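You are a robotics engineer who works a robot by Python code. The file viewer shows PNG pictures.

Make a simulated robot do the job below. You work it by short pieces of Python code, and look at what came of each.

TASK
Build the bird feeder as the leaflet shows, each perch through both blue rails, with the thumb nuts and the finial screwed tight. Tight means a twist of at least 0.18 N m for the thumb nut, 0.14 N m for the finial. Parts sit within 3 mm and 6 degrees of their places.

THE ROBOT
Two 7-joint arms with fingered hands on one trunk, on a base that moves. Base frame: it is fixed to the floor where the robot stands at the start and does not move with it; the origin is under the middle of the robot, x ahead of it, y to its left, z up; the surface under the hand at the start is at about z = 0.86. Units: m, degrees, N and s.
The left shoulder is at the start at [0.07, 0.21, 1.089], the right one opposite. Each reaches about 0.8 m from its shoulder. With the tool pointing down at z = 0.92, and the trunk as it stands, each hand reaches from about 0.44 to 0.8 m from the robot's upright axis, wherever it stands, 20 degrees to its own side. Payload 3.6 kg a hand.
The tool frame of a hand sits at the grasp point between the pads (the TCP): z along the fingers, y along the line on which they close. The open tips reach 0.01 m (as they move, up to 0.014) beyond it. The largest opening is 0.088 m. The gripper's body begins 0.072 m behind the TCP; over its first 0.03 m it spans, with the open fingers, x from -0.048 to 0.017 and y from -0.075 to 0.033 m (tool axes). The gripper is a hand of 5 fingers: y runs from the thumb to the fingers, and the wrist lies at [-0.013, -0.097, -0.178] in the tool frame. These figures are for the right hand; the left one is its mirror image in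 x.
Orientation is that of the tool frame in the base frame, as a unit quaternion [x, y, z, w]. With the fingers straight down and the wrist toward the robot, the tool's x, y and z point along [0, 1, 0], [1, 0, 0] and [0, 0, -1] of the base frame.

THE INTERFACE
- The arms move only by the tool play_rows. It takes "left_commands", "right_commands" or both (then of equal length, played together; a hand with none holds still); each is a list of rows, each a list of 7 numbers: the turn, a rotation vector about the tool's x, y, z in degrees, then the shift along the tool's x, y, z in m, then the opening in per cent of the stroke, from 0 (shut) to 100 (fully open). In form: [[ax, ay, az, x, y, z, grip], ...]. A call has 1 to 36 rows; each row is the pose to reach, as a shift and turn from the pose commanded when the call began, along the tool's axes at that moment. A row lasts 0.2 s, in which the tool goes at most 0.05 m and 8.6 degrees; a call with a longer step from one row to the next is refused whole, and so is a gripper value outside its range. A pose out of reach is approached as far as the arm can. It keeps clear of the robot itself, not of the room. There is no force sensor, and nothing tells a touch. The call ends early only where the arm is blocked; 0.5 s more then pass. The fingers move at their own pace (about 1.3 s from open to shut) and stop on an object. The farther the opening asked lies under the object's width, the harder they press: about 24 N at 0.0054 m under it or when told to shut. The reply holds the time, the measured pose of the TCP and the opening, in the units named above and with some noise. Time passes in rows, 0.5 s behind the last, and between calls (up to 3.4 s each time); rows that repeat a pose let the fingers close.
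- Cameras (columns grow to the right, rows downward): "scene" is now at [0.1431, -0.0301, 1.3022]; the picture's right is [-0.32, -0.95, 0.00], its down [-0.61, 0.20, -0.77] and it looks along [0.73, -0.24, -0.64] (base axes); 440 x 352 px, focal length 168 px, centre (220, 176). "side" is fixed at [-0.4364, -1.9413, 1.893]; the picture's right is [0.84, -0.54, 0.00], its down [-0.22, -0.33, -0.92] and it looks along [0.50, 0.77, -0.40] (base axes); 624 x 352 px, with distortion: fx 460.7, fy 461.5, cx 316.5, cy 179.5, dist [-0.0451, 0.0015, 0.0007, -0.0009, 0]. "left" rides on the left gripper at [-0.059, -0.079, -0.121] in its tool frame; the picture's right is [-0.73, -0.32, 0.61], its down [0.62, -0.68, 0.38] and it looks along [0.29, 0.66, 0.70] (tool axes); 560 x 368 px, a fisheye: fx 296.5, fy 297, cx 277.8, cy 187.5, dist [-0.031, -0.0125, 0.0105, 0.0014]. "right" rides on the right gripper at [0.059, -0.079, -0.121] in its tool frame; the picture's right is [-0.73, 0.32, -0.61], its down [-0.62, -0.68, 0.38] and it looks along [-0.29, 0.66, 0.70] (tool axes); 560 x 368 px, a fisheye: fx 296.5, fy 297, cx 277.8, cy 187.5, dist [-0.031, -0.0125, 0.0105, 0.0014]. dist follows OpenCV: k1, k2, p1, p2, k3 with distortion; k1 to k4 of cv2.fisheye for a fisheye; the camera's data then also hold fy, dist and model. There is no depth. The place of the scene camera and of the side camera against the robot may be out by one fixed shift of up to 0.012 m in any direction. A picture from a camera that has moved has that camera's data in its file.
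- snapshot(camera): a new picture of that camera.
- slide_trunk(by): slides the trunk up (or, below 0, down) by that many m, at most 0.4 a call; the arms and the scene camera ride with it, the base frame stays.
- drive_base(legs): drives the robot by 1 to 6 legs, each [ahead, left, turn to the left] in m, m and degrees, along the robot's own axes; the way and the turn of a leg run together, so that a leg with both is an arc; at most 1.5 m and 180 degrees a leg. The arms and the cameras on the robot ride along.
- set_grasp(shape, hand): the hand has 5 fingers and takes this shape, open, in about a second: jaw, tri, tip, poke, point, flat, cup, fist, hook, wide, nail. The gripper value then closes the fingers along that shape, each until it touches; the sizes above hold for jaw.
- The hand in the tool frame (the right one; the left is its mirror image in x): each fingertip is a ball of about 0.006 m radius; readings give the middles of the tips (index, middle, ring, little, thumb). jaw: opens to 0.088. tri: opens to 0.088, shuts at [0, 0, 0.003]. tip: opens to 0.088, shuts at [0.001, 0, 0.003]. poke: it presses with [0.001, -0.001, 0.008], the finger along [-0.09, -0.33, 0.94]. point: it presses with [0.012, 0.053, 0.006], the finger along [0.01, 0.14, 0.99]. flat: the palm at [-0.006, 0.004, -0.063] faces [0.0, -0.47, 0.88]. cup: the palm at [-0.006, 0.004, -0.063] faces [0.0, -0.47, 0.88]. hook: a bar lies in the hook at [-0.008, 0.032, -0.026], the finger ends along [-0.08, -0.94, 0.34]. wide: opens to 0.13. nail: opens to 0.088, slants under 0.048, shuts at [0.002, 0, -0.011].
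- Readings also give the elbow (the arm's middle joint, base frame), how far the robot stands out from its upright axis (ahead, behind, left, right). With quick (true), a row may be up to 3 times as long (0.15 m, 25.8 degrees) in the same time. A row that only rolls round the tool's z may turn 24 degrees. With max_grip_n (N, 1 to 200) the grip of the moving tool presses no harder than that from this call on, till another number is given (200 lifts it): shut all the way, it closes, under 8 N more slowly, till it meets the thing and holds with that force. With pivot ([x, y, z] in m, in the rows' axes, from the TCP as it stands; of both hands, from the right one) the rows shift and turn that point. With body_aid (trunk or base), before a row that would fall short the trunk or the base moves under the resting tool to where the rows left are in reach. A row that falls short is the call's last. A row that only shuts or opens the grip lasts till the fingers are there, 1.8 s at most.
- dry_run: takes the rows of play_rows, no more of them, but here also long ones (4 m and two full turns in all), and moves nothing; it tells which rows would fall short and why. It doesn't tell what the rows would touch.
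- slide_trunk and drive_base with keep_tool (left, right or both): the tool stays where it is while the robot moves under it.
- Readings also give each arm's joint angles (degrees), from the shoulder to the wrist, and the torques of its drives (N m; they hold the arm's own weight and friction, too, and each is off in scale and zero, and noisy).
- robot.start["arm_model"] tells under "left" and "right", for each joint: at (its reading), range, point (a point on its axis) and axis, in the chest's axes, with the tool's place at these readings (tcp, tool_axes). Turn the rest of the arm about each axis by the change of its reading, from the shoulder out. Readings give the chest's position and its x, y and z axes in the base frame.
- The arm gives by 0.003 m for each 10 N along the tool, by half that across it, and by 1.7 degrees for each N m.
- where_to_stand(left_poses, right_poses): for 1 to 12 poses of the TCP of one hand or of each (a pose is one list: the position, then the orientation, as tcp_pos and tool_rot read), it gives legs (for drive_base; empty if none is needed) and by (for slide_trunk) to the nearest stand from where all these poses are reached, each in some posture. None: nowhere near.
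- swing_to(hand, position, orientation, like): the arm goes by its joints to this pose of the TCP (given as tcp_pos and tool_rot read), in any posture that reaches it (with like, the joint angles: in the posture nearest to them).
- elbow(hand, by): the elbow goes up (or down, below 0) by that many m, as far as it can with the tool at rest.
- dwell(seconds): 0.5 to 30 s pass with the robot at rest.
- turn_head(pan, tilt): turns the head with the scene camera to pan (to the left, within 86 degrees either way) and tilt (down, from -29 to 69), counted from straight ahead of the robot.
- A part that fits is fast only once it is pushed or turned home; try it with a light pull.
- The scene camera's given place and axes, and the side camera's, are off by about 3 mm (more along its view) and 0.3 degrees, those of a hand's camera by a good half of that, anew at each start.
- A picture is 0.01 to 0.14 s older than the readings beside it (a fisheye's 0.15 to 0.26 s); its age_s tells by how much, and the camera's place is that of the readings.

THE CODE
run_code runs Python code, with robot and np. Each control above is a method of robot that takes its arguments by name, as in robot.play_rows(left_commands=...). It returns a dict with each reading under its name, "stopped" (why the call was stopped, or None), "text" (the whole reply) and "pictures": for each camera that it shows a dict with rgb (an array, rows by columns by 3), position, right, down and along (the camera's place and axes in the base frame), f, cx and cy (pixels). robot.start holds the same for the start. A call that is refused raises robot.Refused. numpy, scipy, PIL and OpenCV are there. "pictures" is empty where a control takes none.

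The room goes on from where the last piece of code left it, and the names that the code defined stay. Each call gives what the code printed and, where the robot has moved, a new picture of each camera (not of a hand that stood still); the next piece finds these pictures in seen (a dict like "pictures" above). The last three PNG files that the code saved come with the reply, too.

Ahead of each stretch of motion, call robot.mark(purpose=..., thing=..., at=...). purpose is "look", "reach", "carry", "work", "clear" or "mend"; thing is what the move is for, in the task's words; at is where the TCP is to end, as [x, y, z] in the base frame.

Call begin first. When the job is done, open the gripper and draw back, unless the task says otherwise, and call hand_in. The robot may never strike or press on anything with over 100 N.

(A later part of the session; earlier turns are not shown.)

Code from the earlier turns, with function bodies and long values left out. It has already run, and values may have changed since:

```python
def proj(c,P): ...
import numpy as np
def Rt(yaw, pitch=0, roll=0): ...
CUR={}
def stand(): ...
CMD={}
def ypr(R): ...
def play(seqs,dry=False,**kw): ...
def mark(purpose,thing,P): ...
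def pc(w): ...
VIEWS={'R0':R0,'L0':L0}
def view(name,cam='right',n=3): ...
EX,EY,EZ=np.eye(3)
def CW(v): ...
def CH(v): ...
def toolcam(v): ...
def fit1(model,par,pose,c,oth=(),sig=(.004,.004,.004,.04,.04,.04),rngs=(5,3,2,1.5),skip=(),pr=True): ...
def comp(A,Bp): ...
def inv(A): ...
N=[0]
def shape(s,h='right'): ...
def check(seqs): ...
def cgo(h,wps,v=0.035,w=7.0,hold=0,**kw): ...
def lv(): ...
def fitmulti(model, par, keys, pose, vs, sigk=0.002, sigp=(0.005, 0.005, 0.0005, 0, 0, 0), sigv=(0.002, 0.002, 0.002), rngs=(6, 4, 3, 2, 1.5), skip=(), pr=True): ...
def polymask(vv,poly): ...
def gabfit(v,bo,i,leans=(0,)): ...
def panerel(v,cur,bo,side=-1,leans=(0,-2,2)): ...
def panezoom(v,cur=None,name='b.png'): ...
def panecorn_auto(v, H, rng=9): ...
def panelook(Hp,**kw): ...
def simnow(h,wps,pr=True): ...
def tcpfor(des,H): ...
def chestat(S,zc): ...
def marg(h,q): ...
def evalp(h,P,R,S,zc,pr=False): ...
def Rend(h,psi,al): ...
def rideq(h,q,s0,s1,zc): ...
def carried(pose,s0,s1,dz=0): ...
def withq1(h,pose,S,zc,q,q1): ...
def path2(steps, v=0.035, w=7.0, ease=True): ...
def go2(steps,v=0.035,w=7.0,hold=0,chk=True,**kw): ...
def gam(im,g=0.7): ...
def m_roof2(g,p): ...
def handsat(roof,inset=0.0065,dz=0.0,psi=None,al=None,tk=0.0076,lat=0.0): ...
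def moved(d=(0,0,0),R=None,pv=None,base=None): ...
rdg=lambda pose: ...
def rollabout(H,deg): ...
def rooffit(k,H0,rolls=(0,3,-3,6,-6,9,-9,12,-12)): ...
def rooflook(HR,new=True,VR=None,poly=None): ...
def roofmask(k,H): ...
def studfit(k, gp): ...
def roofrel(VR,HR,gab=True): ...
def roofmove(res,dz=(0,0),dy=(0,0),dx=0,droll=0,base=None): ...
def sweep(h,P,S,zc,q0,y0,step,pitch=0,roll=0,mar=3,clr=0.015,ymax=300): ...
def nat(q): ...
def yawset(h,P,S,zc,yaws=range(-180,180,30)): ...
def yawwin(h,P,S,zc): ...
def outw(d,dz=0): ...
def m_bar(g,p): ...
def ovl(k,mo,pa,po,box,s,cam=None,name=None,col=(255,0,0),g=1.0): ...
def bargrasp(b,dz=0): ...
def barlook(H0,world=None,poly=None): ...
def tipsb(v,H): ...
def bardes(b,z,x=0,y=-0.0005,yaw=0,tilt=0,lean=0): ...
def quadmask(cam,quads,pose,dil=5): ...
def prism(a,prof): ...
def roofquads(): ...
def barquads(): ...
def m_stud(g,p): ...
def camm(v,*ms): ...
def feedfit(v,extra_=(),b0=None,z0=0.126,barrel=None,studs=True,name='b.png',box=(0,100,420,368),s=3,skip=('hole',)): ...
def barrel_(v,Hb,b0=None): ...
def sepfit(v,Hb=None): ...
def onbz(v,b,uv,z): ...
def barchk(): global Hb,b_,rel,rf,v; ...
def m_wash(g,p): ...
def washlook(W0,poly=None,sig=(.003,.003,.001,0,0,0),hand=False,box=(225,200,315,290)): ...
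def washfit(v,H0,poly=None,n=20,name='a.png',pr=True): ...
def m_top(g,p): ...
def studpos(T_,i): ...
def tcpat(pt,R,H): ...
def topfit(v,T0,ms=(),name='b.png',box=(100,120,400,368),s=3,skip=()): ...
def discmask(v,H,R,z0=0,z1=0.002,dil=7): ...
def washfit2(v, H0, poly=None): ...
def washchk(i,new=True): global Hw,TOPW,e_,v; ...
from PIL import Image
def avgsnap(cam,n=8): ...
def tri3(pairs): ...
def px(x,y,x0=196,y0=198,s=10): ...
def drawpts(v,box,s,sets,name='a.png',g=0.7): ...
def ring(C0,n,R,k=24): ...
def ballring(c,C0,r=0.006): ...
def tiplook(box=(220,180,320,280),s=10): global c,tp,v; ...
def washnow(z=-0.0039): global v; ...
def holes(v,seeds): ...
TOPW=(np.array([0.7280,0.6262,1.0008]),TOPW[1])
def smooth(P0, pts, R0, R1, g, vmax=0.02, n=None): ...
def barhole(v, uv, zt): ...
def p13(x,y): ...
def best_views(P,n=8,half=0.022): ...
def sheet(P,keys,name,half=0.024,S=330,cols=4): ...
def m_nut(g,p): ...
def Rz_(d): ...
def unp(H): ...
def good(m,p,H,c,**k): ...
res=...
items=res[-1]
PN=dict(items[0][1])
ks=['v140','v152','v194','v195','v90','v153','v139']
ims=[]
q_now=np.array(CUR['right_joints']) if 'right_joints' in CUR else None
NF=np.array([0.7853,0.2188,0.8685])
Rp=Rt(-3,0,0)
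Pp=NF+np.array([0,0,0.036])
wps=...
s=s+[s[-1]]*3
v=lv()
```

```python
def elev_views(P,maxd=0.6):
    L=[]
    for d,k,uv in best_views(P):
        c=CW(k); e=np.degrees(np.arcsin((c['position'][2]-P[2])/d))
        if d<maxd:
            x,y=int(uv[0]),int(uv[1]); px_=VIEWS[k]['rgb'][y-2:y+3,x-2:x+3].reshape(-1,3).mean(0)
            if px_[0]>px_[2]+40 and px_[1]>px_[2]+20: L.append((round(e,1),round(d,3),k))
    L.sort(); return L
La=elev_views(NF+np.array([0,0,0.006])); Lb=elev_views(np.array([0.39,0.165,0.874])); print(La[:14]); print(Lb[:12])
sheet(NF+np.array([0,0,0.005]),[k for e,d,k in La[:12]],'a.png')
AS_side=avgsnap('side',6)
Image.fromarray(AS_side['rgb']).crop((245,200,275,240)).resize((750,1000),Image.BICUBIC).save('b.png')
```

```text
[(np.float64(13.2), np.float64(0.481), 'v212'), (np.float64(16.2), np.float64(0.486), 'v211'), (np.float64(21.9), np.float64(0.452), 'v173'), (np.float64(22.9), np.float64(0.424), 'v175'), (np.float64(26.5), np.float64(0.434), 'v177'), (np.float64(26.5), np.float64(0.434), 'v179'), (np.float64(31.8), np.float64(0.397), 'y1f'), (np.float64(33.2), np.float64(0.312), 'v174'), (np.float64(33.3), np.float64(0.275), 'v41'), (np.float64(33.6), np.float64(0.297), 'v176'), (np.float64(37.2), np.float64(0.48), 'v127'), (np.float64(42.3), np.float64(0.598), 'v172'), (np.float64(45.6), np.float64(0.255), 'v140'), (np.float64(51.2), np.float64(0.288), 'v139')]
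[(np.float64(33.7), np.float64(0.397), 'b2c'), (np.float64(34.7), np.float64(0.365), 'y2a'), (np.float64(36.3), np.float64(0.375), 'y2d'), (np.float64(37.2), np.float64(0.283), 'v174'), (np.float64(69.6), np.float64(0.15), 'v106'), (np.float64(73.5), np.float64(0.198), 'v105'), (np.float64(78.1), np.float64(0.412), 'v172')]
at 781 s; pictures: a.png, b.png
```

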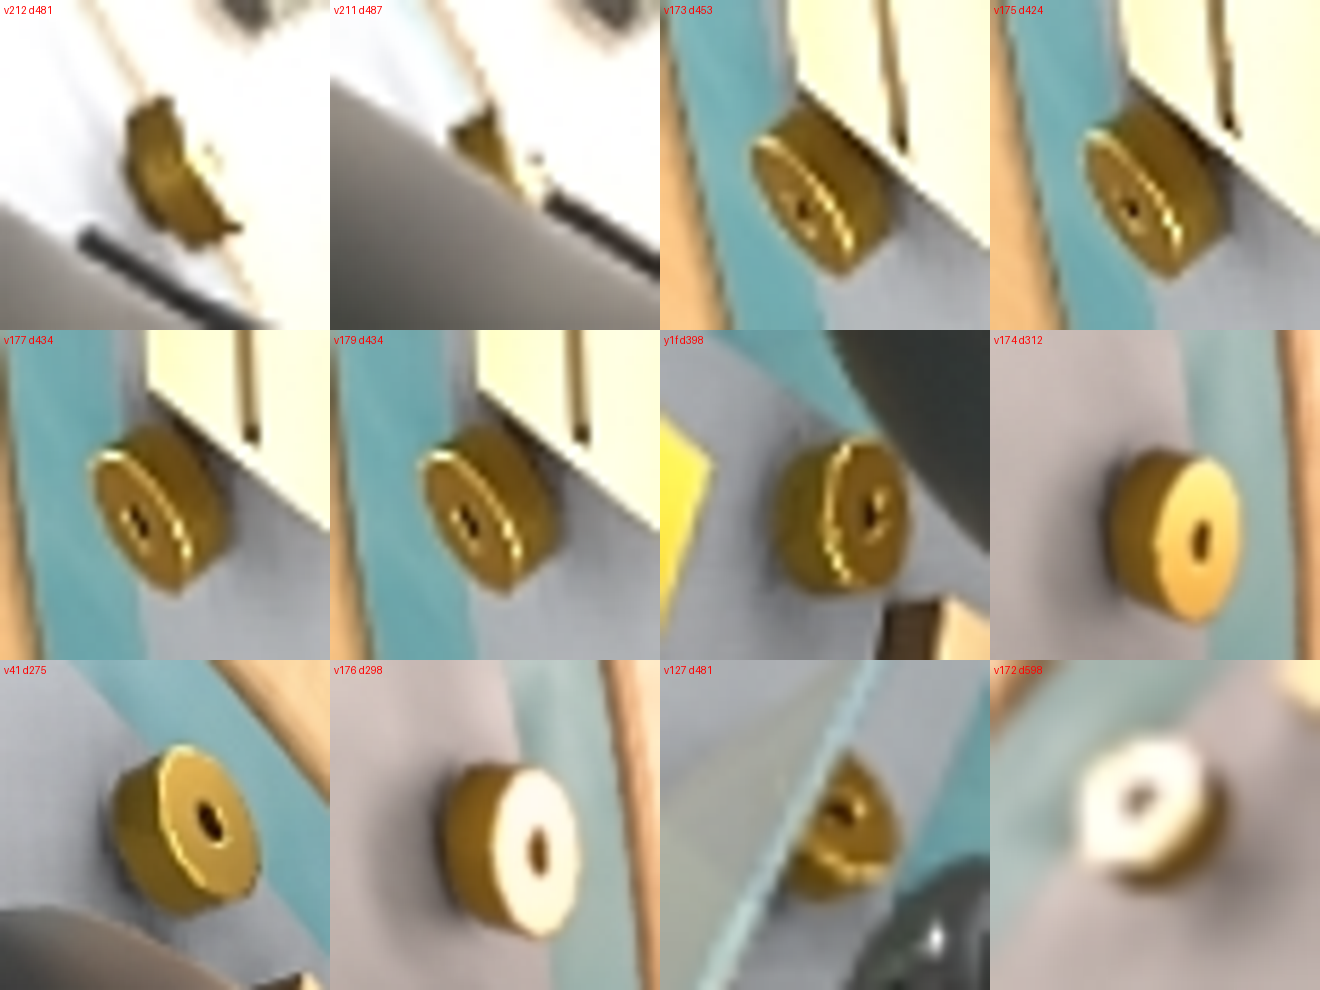

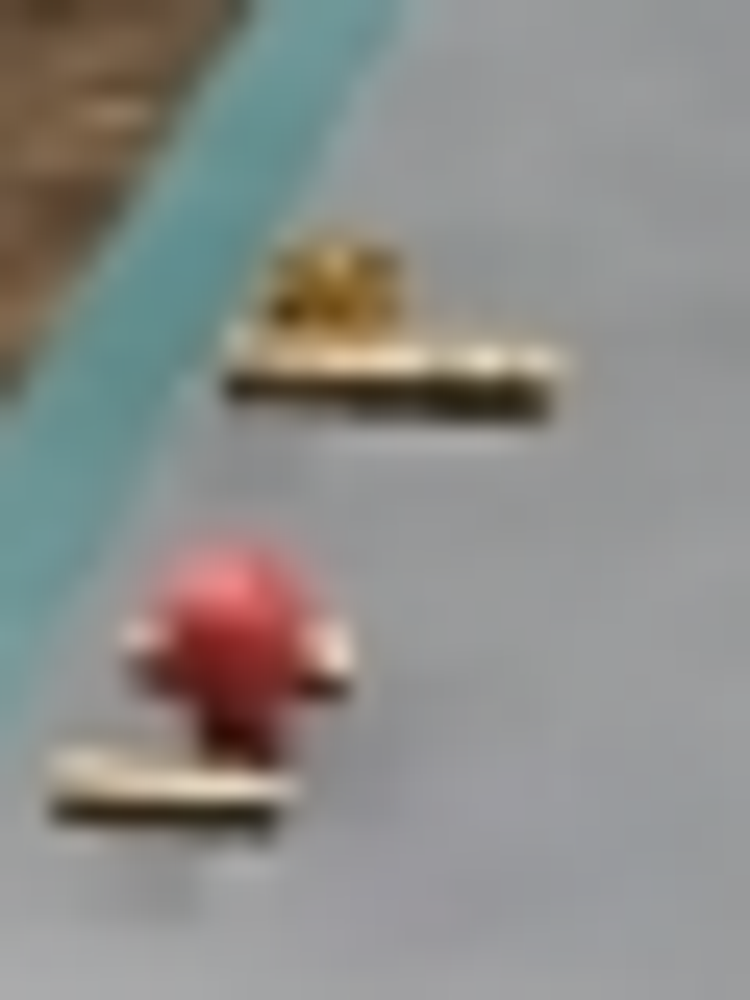

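```python
ks=['v232','v140','v152','v194','v90','v153','v139','v174','v176','v41','v177','y1f']
for k in ks:
    if k in ('v232',): polymask(k,[(228,275),(250,274),(262,279),(290,272),(300,240),(330,215),(560,120),(560,368),(228,368)])
res=fitmulti(m_nut,PN,['R','h','r'],(np.array([0.7853,0.2188,0.871]),np.eye(3)),ks,sigp=(0.005,0.005,0.005,0,0,0.2),sigv=(0.0015,0.0015,0.001),pr=False)
items=res[-1]; PN2=dict(items[0][1]); print({k:round(float(v_)*1000,2) for k,v_ in PN2.items()}); print(np.round(res[1][0],4),np.round(ypr(res[1][1]),1))
ims=[]
for k,it in zip(ks,items):
    po=it[2]; c=CW(k); uv=proj(c,po[0]+np.array([0,0,0.005])); x,y=int(uv[0]),int(uv[1]); h=28 if k=='v232' else 21
    ovl(k,m_nut,PN2,po,(x-h,y-h,x+h,y+h),6 if k=='v232' else 8,name='a.png',g=0.7); ims.append(np.array(Image.open('a.png').convert('RGB')))
    print(k,np.round(po[0],4),round(good(m_nut,PN2,po,c),2))
Image.fromarray(np.vstack([np.hstack(ims[:4]),np.hstack(ims[4:8]),np.hstack(ims[8:])])).save('a.png')
po=res[1]; c=CW('v212'); uv=proj(c,po[0]); x,y=int(uv[0]),int(uv[1])
ovl('v212',m_nut,PN2,po,(x-15,y-15,x+15,y+15),30,name='b.png',g=1.3)
```

```text
{'R': 12.98, 'h': 9.53, 'r': 3.01}
[0.7834 0.218  0.8721] [ 86.   0. 180.]
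v232 [0.7829 0.2186 0.8717] 0.97
v140 [0.7831 0.2196 0.8718] 0.92
v152 [0.783  0.2175 0.8726] 1.0
v194 [0.7832 0.2194 0.8719] 0.99
v90 [0.7824 0.217  0.8716] 0.91
v153 [0.7824 0.2184 0.8725] 0.99
v139 [0.7836 0.2188 0.872 ] 0.97
v174 [0.7844 0.2151 0.8729] 0.95
v176 [0.7843 0.2168 0.8721] 0.96
v41 [0.7833 0.2188 0.8728] 1.0
v177 [0.7843 0.2167 0.8718] 0.95
y1f [0.7831 0.2191 0.8714] 0.82
at 781 s; pictures: a.png, b.png
```

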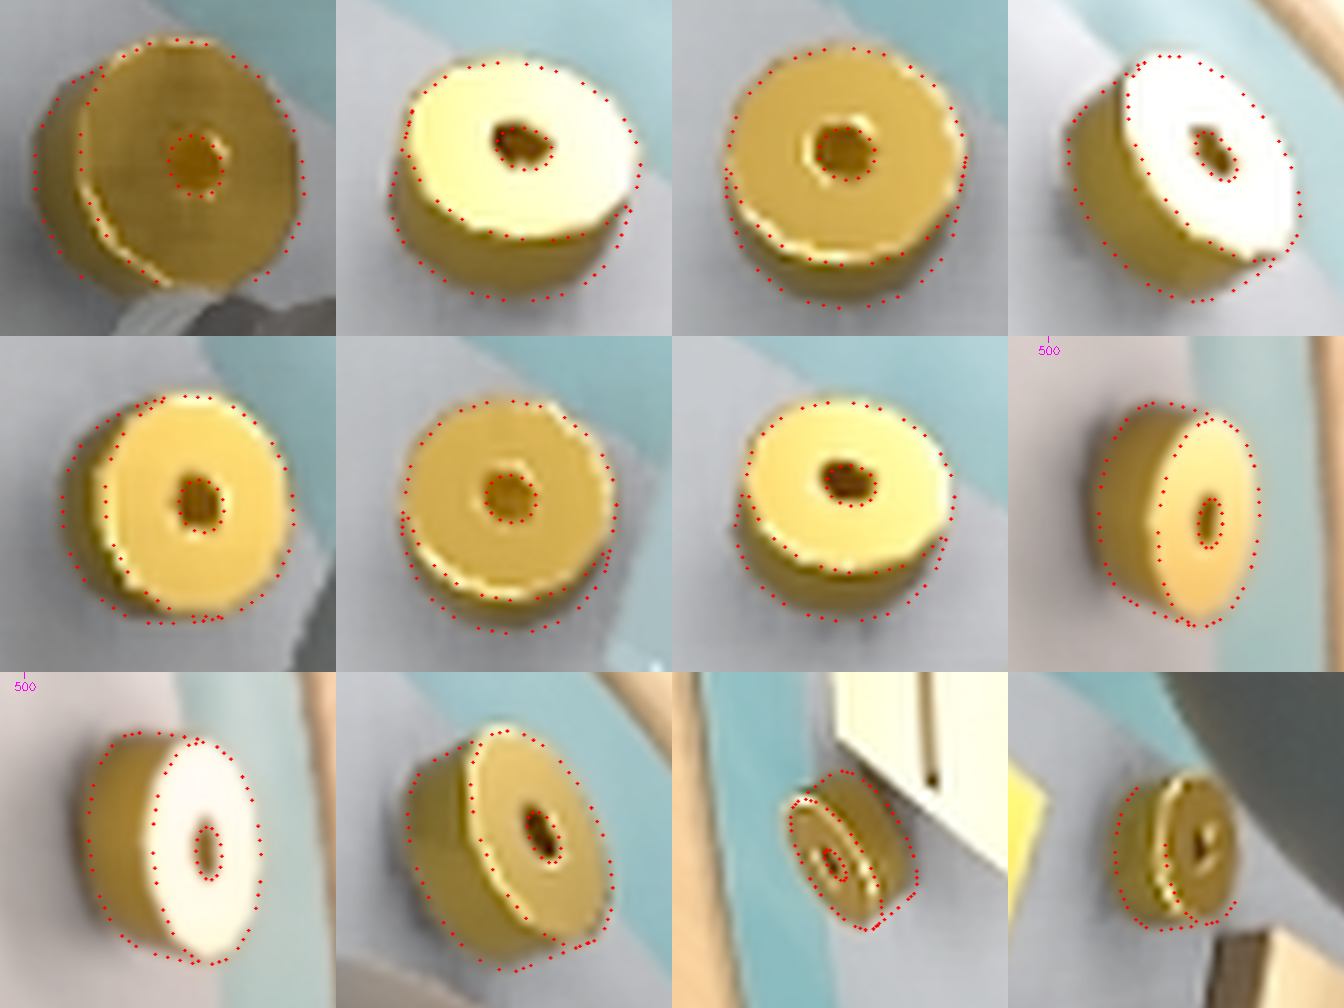

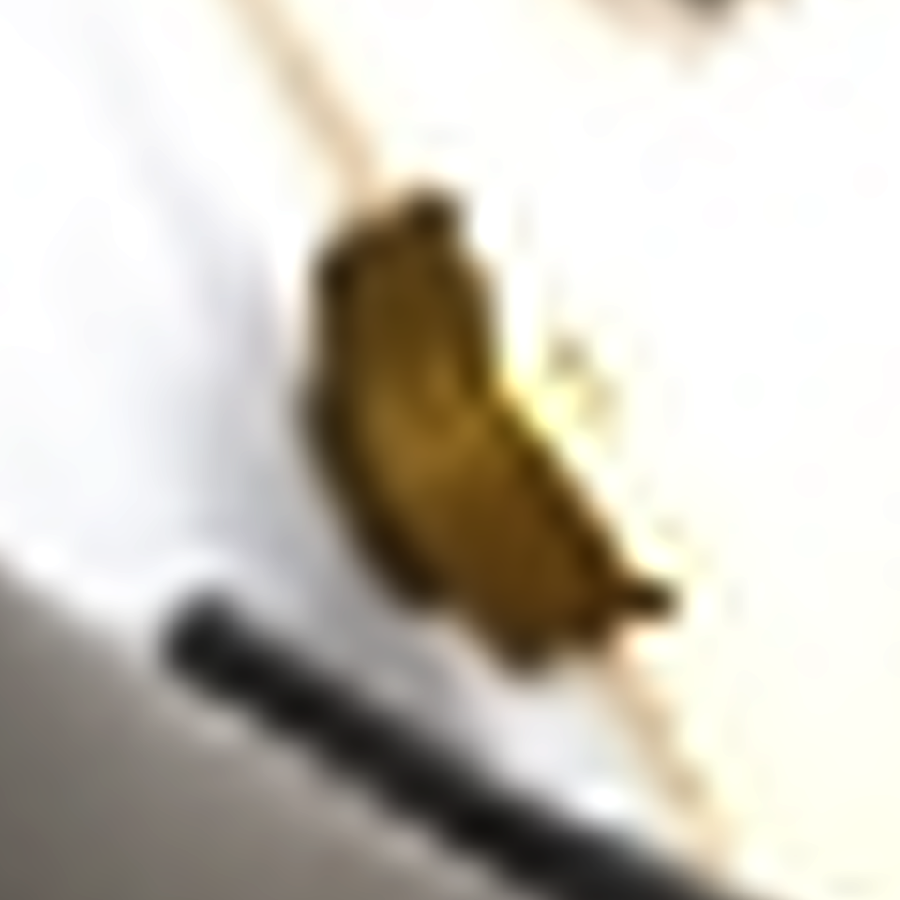

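```python
PN={'R':0.0130,'h':0.0098,'r':0.0031}; COL=0.004
NFp=(items[0][2][0],res[1][1])
Hn=comp(inv(toolcam('v232')),NFp); print(np.round(Hn[0]*1000,1))
HN_des=np.array([-0.0005,0.001,0.0080])
d=CMD['right'][1]@(Hn[0]-HN_des); print(np.round(d*1000,1))
Pg=CMD['right'][0]+d
r=cgo('right',[(Pg,Rp,pc(0.040),0.009)],hold=3)
HMT=[(226,275),(240,268),(256,272),(262,279),(290,272),(300,240),(310,222),(292,229),(278,222),(276,210),(262,213),(258,200),(272,180),(300,150),(345,122),(560,120),(560,368),(226,368)]
def nutlook(H0,poly=None,sig=(0.002,0.002,0.001,0,0,0.1),box=(225,180,325,300),new=True,name='a.png',skip=()):
    global v
    if new: N[0]+=1; v=lv(); view(v,'right',4)
    polymask(v,poly or HMT); cH=CH(v); best=None; rs=np.random.RandomState(0)
    for i in range(10):
        Hs=(H0[0]+(rs.randn(3)*np.array(sig[:3])*0.7 if i else 0),H0[1]@Rz_(rs.uniform(-15,15) if i and sig[5] else 0))
        H=unp(fit1(m_nut,PN,Hs,cH,sig=sig,rngs=(5,3,2,1.5),pr=False,skip=skip)); g=good(m_nut,PN,H,cH,skip=skip)
        if best is None or g>best[0]+0.01: best=(g,H)
    g,H=best; ph=(np.degrees(np.arctan2(H[1][1,0],H[1][0,0]))+15)%30-15
    print(v,'nut in tool',np.round(H[0]*1000,1),'n',np.round(H[1][:,2],3),'phase %.0f good %.2f'%(ph,g),'tips',np.round(VIEWS[v]['tips'][[0,1,4]]*1000,1).tolist())
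    ovl(v,m_nut,PN,H,box,8,cam=cH,name=name,g=0.7); return H
Hn=nutlook((HN_des,Hn[1]))
```

```text
[ 0.1 -2.3 31.5]
[ -3.3   0.8 -23.5]
right P [0.7828 0.2193 0.8794] ypr [-2.65  0.04  0.11] err mm [ 0.8 -0.3 -1.6] open 0.0394 
   q [29.8, 75.9, -75.2, 59.4, 50.9, -17.8, 71.1] tq [6.9, 11.2, 3.59, -1.5, -0.06, 0.14, 0.1] elbow [0.474 0.156 1.256] clear {'table': 0.098}
   stand [ 0.028  0.417 45.2  ] chest z 1.3404 t 783.0
v233 nut in tool [-0.6  0.2  7.8] n [ 0.005 -0.    -1.   ] phase 0 good 0.92 tips [[7.5, 26.3, 3.8], [-8.0, 24.7, 2.6], [0.7, -25.8, 1.5]]
at 783 s; pictures: scene, right, side, a.png
```

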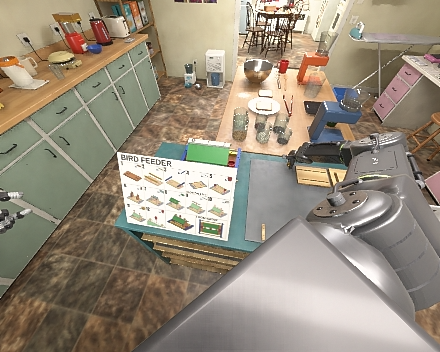

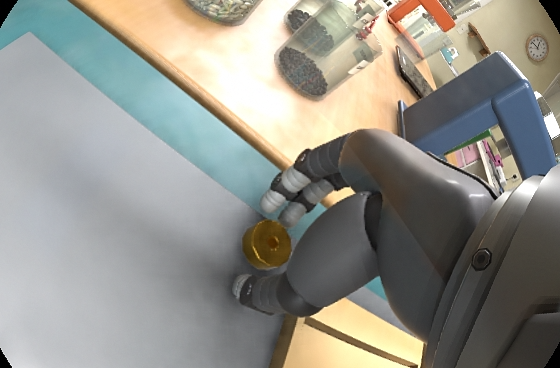

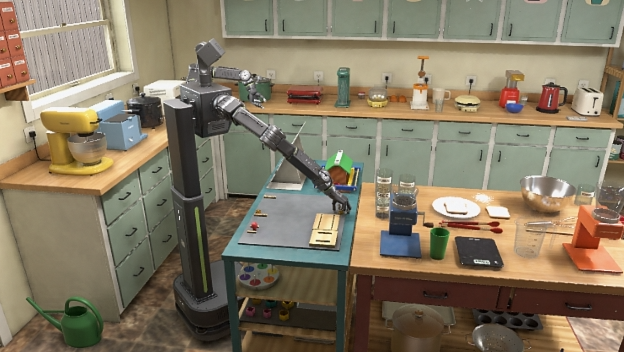

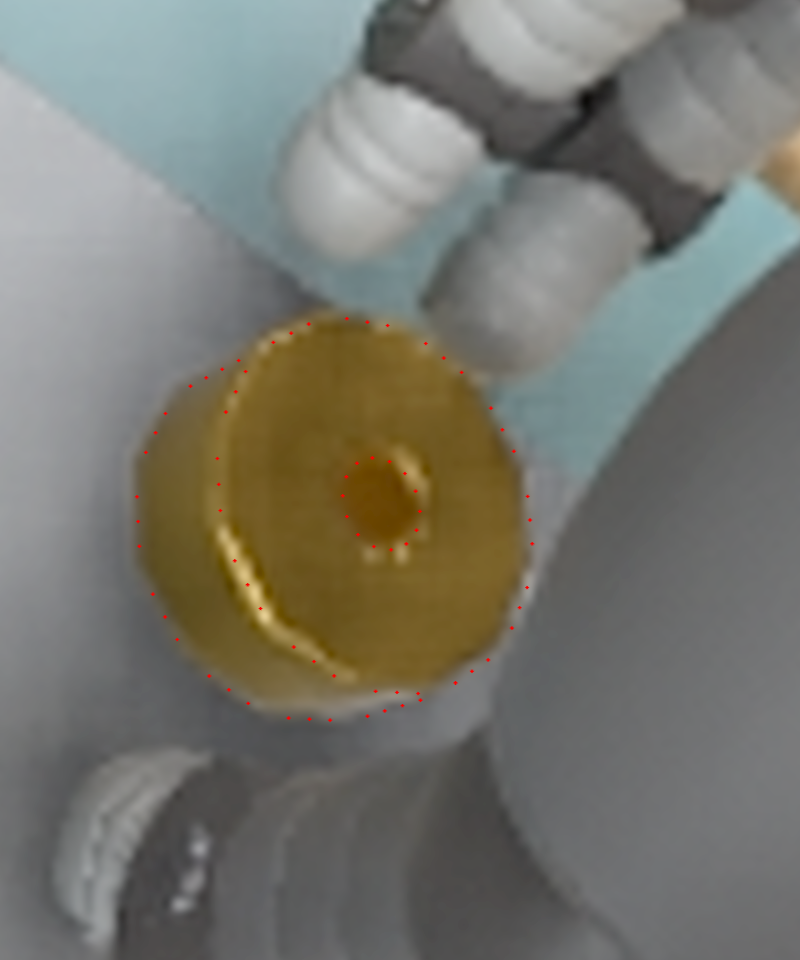

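```python
r=play({'right':[(Pg,Rp,0)]*3},max_grip_n=10)
HMTC=[(236,268),(243,258),(256,256),(268,262),(290,266),(300,240),(310,222),(292,236),(274,232),(270,222),(260,222),(256,208),(272,180),(300,150),(345,122),(560,120),(560,368),(236,368)]
Hn=nutlook(Hn,poly=HMTC,sig=(0.0015,0.0015,0.0005,0.05,0.05,0.1))
```

```text
right P [0.7829 0.2193 0.8792] ypr [-2.65  0.04  0.11] err mm [ 0.9 -0.3 -1.8] open 0.0165 
   q [29.8, 75.9, -75.2, 59.4, 50.8, -17.8, 71.1] tq [6.57, 11.89, 3.88, -1.58, -0.14, 0.25, 0.13] elbow [0.474 0.156 1.256] clear {'table': 0.098}
   stand [ 0.028  0.417 45.2  ] chest z 1.3404 t 785.1
v234 nut in tool [-1.4 -1.6  8. ] n [-0.054  0.001 -0.999] phase 1 good 0.83 tips [[7.0, 10.4, 2.3], [-7.3, 14.7, 2.8], [-0.2, -17.0, 1.5]]
at 785 s; pictures: scene, right, side, a.png
```

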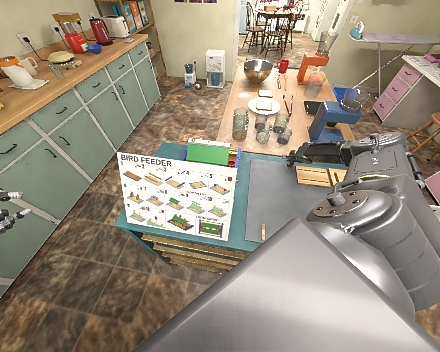

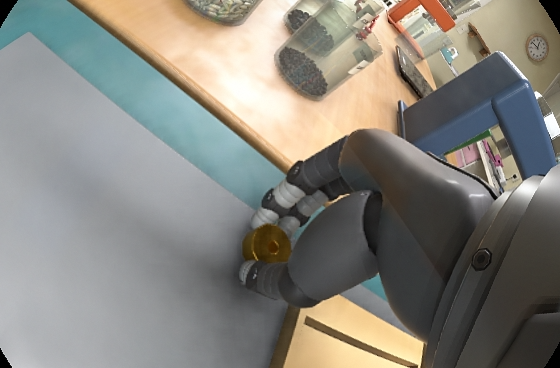

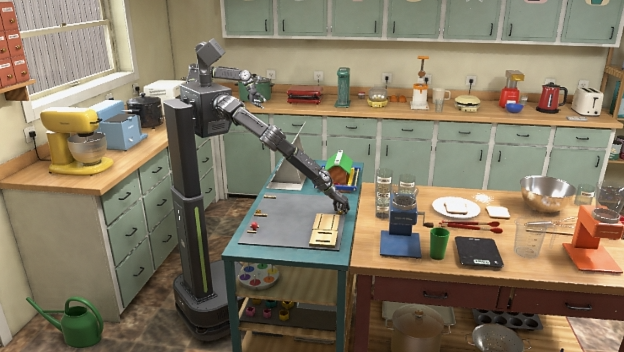

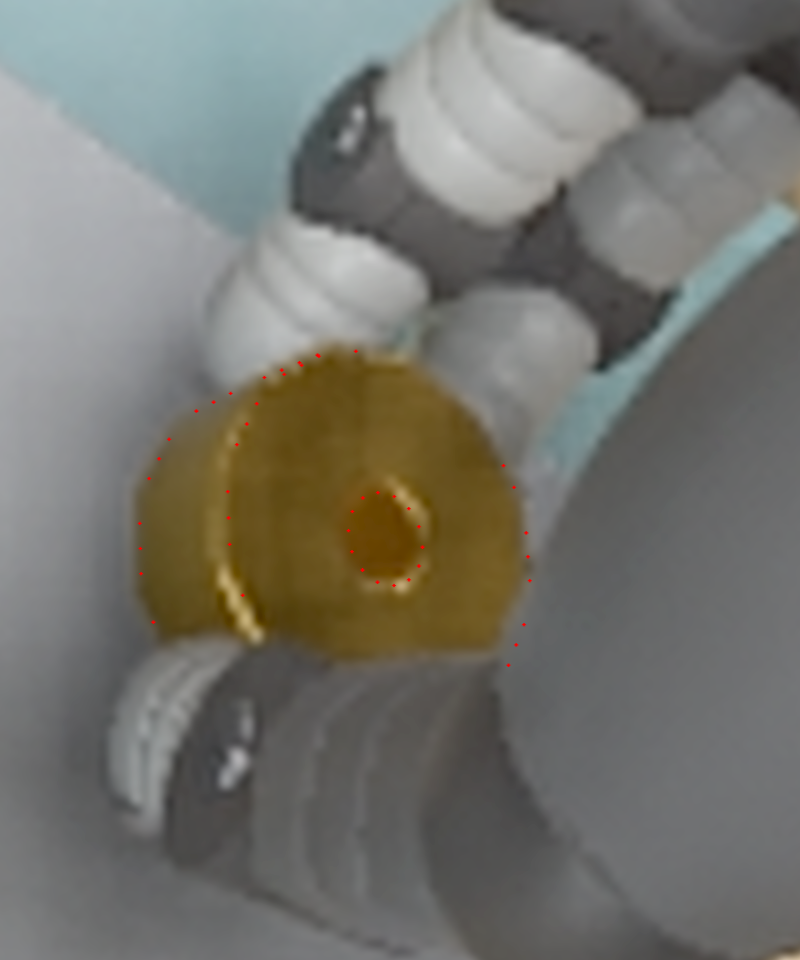

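```python
HN=np.array([-0.0016,-0.0018,0.008+COL])     # collar bottom centre in the tool
Y0=95; Rs=Rt(Y0,0,0)
ST=studpos(TOPW,0); print(ST)
Pa=ST+np.array([0,0,0.020])-Rs@HN+np.array([0.001,0.001,0.0012])
s=smooth(CMD['right'][0],[(0.781,0.222,0.92),(0.765,0.32,1.02),(0.735,0.49,1.068),Pa],Rp,Rs,0,0.042)
print(len(s),max(np.linalg.norm(a[0]-b[0]) for a,b in zip(s,s[1:])))
simnow('right',[s[i] for i in (3,6,9,12,15,len(s)-1)]+[(Pa-np.array([0,0,0.021]),Rs,0)]+[(Pa-np.array([0,0,0.022]),Rt(y,0,0),0) for y in (60,30,0,-20,-30,-40,-50)])
s=s+[s[-1]]*3
assert check({'right':s})
mark('carry','thumb nut',Pa)
r=play({'right':s})
Hn=nutlook(Hn,poly=HMTC,sig=(0.001,0.001,0.0005,0.05,0.05,0.1))
drawpts(v,(150,120,330,320),5,[],'b.png')
```

```text
[0.72782518 0.55145544 1.02408323]
19 0.03465543357795095
     [0.781 0.224 0.928] [8. 0. 0.] [ 36.  83. -78.  66.  69. -16.  45.] [61, 0.123, 'table', 0.0002]
     [0.772 0.277 0.993] [27.  0.  0.] [ 42.  89. -75.  76.  93. -21.   7.] [58, 0.169, 'table', 0.0002]
     [0.757 0.362 1.039] [50.  0.  0.] [ 48.  86. -68.  79. 104. -34. -20.] [47, 0.182, 'leaf', 0.0]
     [0.74  0.456 1.065] [72.  0.  0.] [ 56.  75. -64.  75. 105. -49. -37.] [32, 0.158, 'leaf', 0.0]
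     [0.73  0.526 1.064] [88.  0.  0.] [ 61.  62. -63.  64. 106. -60. -52.] [21, 0.153, 'leaf', 0.0]
     [0.727 0.554 1.057] [95.  0.  0.] [ 63.  55. -63.  57. 106. -64. -60.] [17, 0.149, 'feeder', 0.0]
     [0.727 0.554 1.036] [95.  0.  0.] [ 61.  54. -63.  55. 107. -63. -62.] [18, 0.129, 'feeder', 0.0]
     [0.727 0.554 1.035] [60.  0.  0.] [ 61.  63. -72.  77.  81. -43.  -3.] [25, 0.111, 'leaf', 0.0002]
     [0.727 0.554 1.035] [30.  0.  0.] [ 62.  62. -74.  86.  50. -53.  49.] [28, 0.104, 'leaf', 0.0001]
     [0.727 0.554 1.035] [0. 0. 0.] [ 62.  56. -73.  85.  39. -74.  80.] [7, 0.091, 'leaf', 0.0001]
     [0.727 0.554 1.035] [-20.   0.   0.] [ 79.  50. -96.  79.  48. -80. 103.] [1, 0.089, 'leaf', 0.0]
     [0.727 0.554 1.035] [-30.   0.   0.] [  87.   46. -111.   74.   58.  -80.  114.] [1, 0.111, 'leaf', 0.0001]
     [0.727 0.554 1.035] [-40.   0.   0.] [  93.   40. -122.   69.   69.  -80.  122.] [1, 0.118, 'leaf', 0.0002]
     [0.727 0.554 1.035] [-50.   0.   0.] [  95.   34. -130.   62.   80.  -80.  127.] [1, 0.124, 'leaf', 0.0]
right P [0.728  0.5539 1.0561] ypr [95.05 -0.07  0.22] err mm [ 0.9 -0.2 -1.2] open 0.015 
   q [61.6, 57.4, -61.6, 60.4, 106.1, -63.8, -58.3] tq [13.15, 4.37, 4.89, 1.03, 0.39, 0.29, 0.16] elbow [0.523 0.272 1.265] clear {}
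   stand [ 0.028  0.417 45.2  ] chest z 1.3405 t 789.6
v235 nut in tool [-1.7 -1.4  8.4] n [ 0.018 -0.018 -1.   ] phase 0 good 0.89 tips [[7.8, 11.1, 3.5], [-7.3, 14.7, 2.8], [0.0, -17.3, 3.0]]
at 790 s; pictures: scene, right, side, a.png, b.png
```

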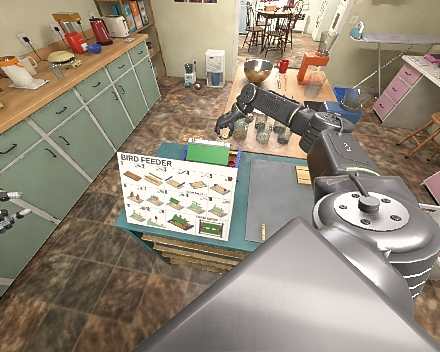

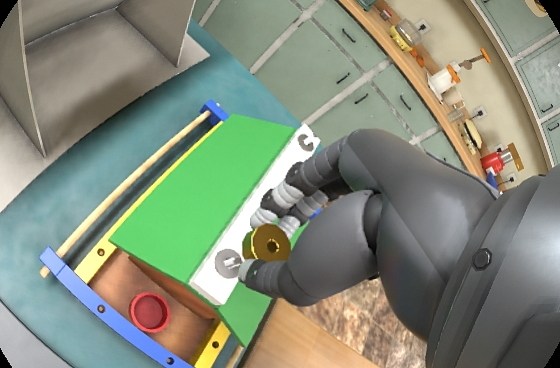

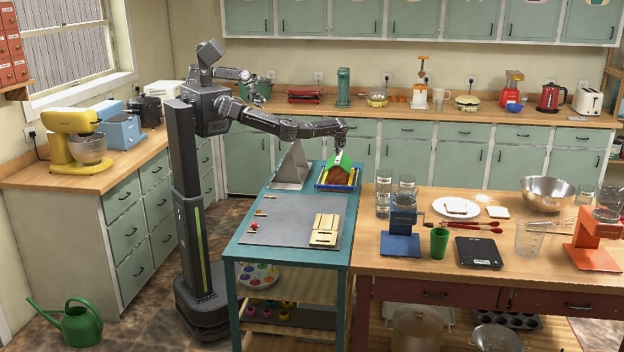

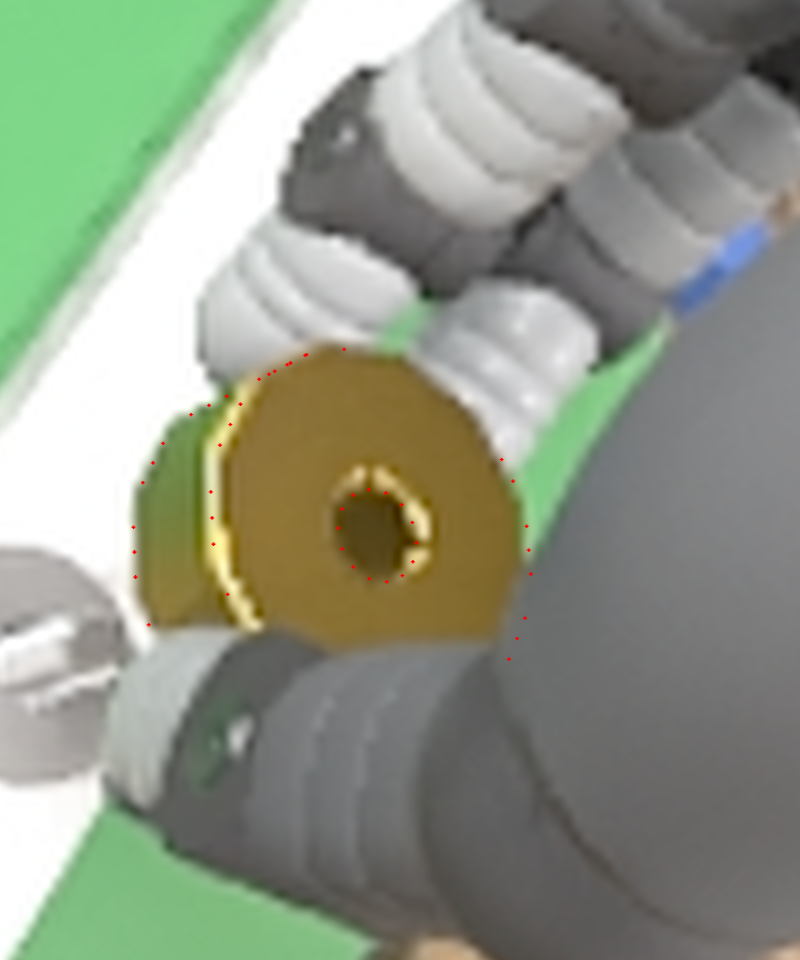

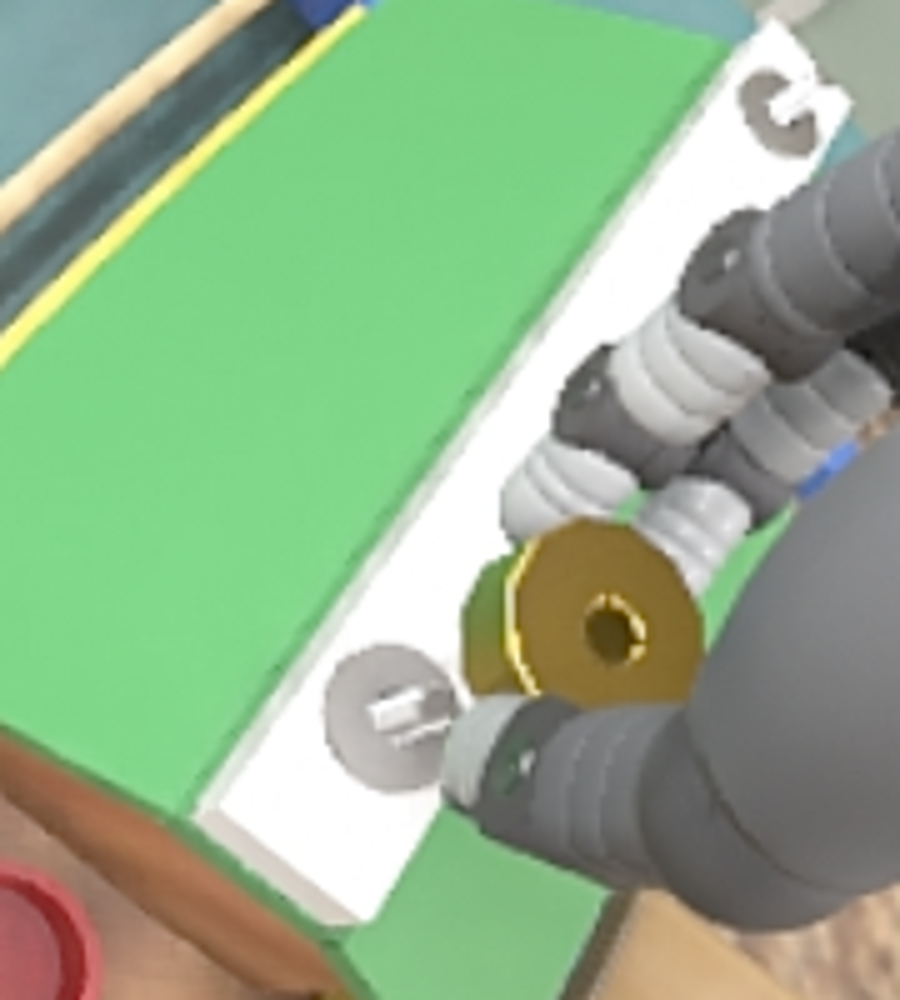

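```python
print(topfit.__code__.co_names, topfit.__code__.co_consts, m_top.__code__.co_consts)
HMNUT=[(236,268),(240,258),(239,243),(244,230),(250,226),(247,214),(258,205),(258,195),(272,180),(300,150),(345,122),(560,120),(560,368),(420,368),(420,346),(398,326),(386,296),(378,280),(340,300),(305,310),(275,300),(245,290),(236,280)]
polymask(v,HMNUT)
T1=topfit(v,TOPW,[],name='b.png',box=(90,90,350,368),s=4)
print(type(T1))
```

```text
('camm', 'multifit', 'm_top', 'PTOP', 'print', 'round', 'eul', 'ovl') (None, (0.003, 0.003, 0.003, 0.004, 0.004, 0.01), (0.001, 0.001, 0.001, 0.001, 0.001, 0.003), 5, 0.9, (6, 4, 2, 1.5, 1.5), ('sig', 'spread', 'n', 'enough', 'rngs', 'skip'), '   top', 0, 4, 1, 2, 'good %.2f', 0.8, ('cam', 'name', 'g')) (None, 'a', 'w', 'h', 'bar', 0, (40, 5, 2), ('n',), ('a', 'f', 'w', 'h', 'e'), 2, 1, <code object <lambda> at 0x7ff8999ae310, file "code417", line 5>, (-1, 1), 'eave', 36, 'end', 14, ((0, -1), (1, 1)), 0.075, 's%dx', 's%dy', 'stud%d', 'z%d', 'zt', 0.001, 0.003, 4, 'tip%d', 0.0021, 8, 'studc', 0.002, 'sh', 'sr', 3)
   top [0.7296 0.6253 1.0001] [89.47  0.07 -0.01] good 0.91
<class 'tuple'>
at 790 s; pictures: b.png
```

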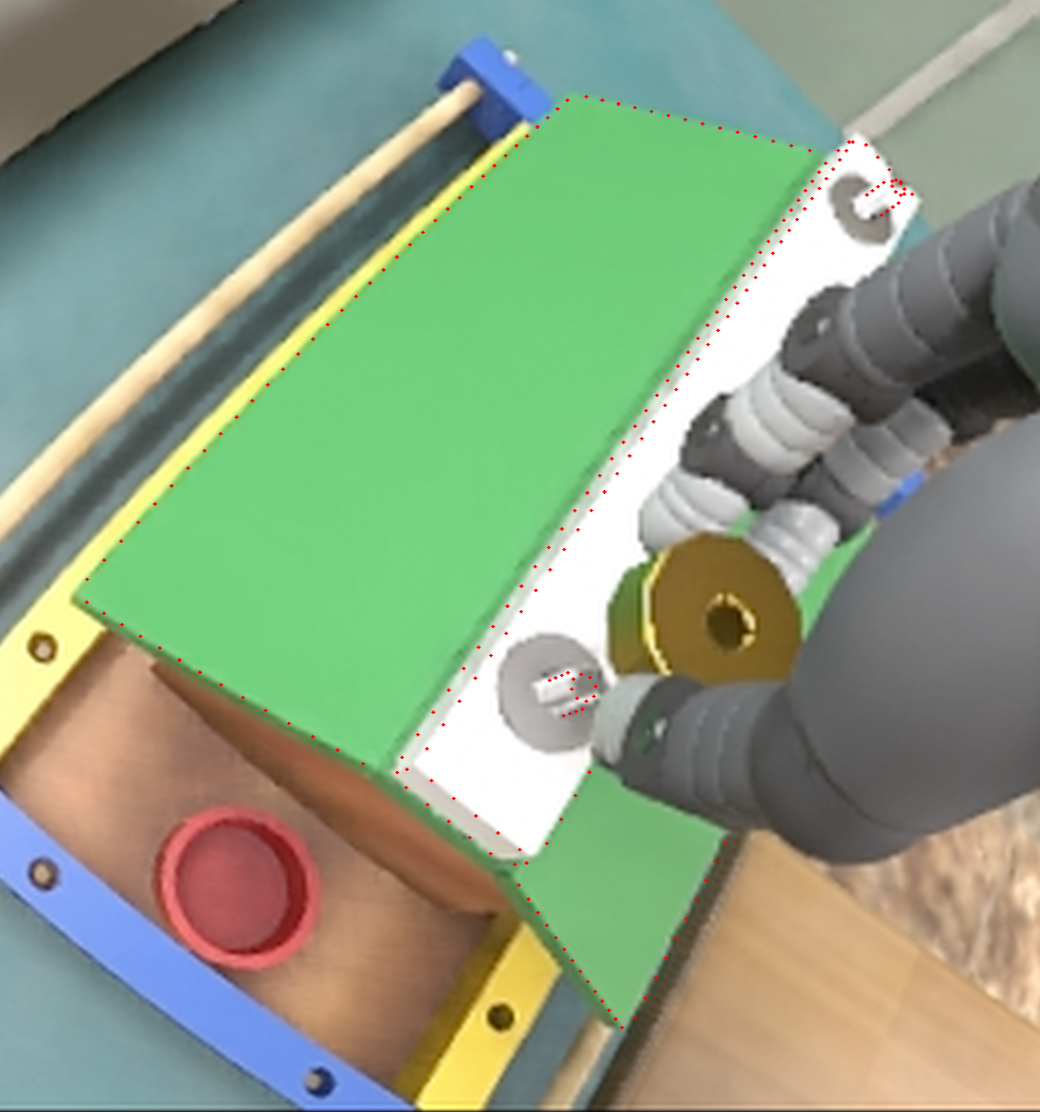

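```python
T1=unp(T1); TOPW=T1
def nutoff(v,T_,i,H):
    tc=toolcam(v); W=comp(tc,H); pb=W[0]-W[1][:,2]*COL
    e=pb-studpos(T_,i); print('   collar from stud tip (u,v,z)',np.round(e*1000,2),'nut axis',np.round(W[1][:,2],3)); return e
e_=nutoff(v,T1,0,Hn)
c=CW(v); S0=studpos(T1,0)
drawpts(v,(208,243,248,283),24,[(c,ring(S0,EZ,0.002,14),(255,0,0)),(c,ring(S0-EZ*0.001,EZ,0.003,18),(0,255,255)),(c,ring(S0-EZ*0.0107,EZ,0.003,18),(0,120,255)),(c,ring(S0-EZ*0.0107,EZ,0.0099,30),(255,0,255))],'a.png',1.5)
```

```text
collar from stud tip (u,v,z) [ 1.41  3.01 20.09] nut axis [-0.01  -0.018  1.   ]
at 790 s; pictures: a.png
```

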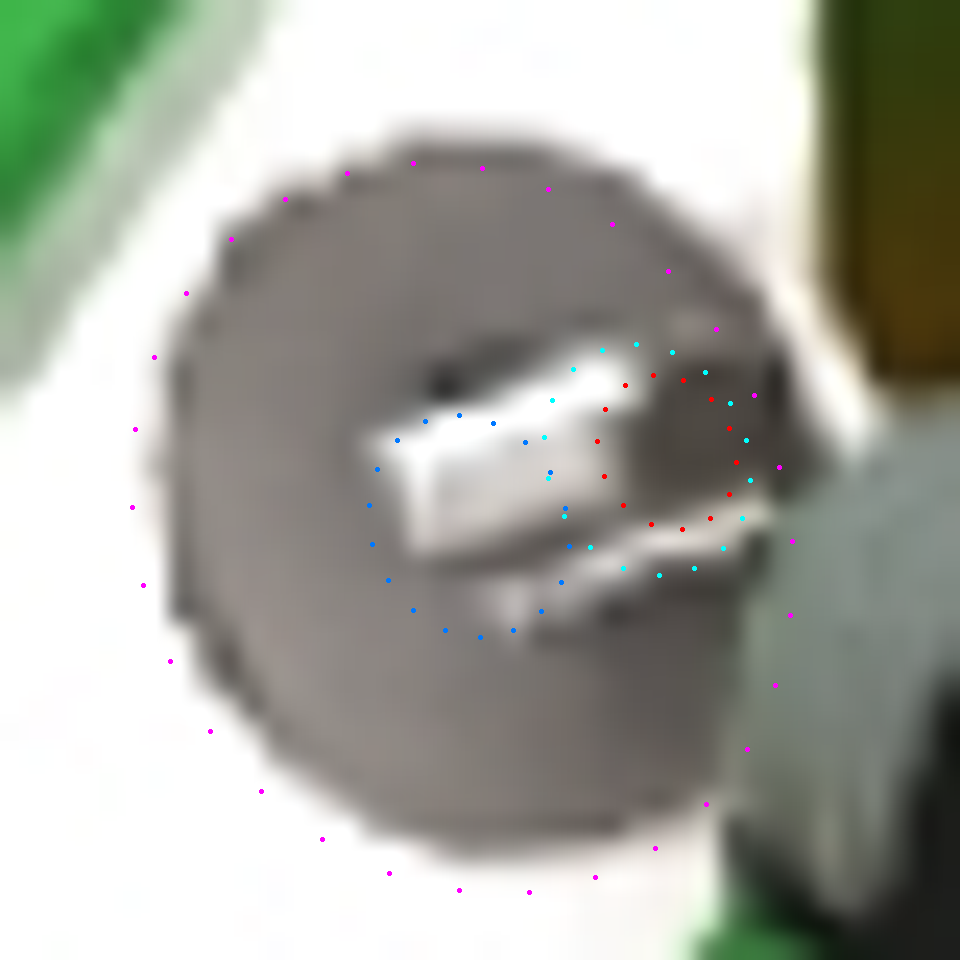

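```python
Pg=CMD['right'][0]+np.array([-0.0012,-0.0027,-0.017])
r=cgo('right',[(Pg,Rs,0,0.006)],hold=3)
def nutchk(i,box=(90,90,350,368),poly=None):
    global Hn,TOPW,e_
    Hn=nutlook(Hn,poly=HMTC,sig=(0.001,0.001,0.0005,0.03,0.03,0.1))
    polymask(v,poly or HMNUT); TOPW=unp(topfit(v,TOPW,[],name='b.png',box=box,s=4,skip=('stud%d'%i,'tip%d'%i)))
    e_=nutoff(v,TOPW,i,Hn); return e_
nutchk(0)
```

```text
right P [0.7257 0.5491 1.0386] ypr [94.94 -0.07  0.22] err mm [-0.1 -2.4 -1.7] open 0.015 
   q [59.2, 57.1, -61.1, 59.4, 106.7, -62.3, -60.3] tq [13.38, 4.5, 4.91, 1.28, 0.41, 0.3, 0.14] elbow [0.521 0.267 1.256] clear {}
   stand [ 0.028  0.417 45.2  ] chest z 1.3405 t 791.3
v236 nut in tool [-1.8 -1.3  8.5] n [ 0.027 -0.018 -0.999] phase 1 good 0.91 tips [[7.8, 11.1, 3.5], [-7.3, 14.7, 2.8], [0.0, -17.3, 3.0]]
   top [0.7288 0.6262 1.0007] [89.49 -0.05  0.  ] good 0.90
   collar from stud tip (u,v,z) [ 0.62 -1.6   1.55] nut axis [-0.019 -0.019  1.   ]
at 791 s; pictures: scene, right, side, a.png, b.png
```

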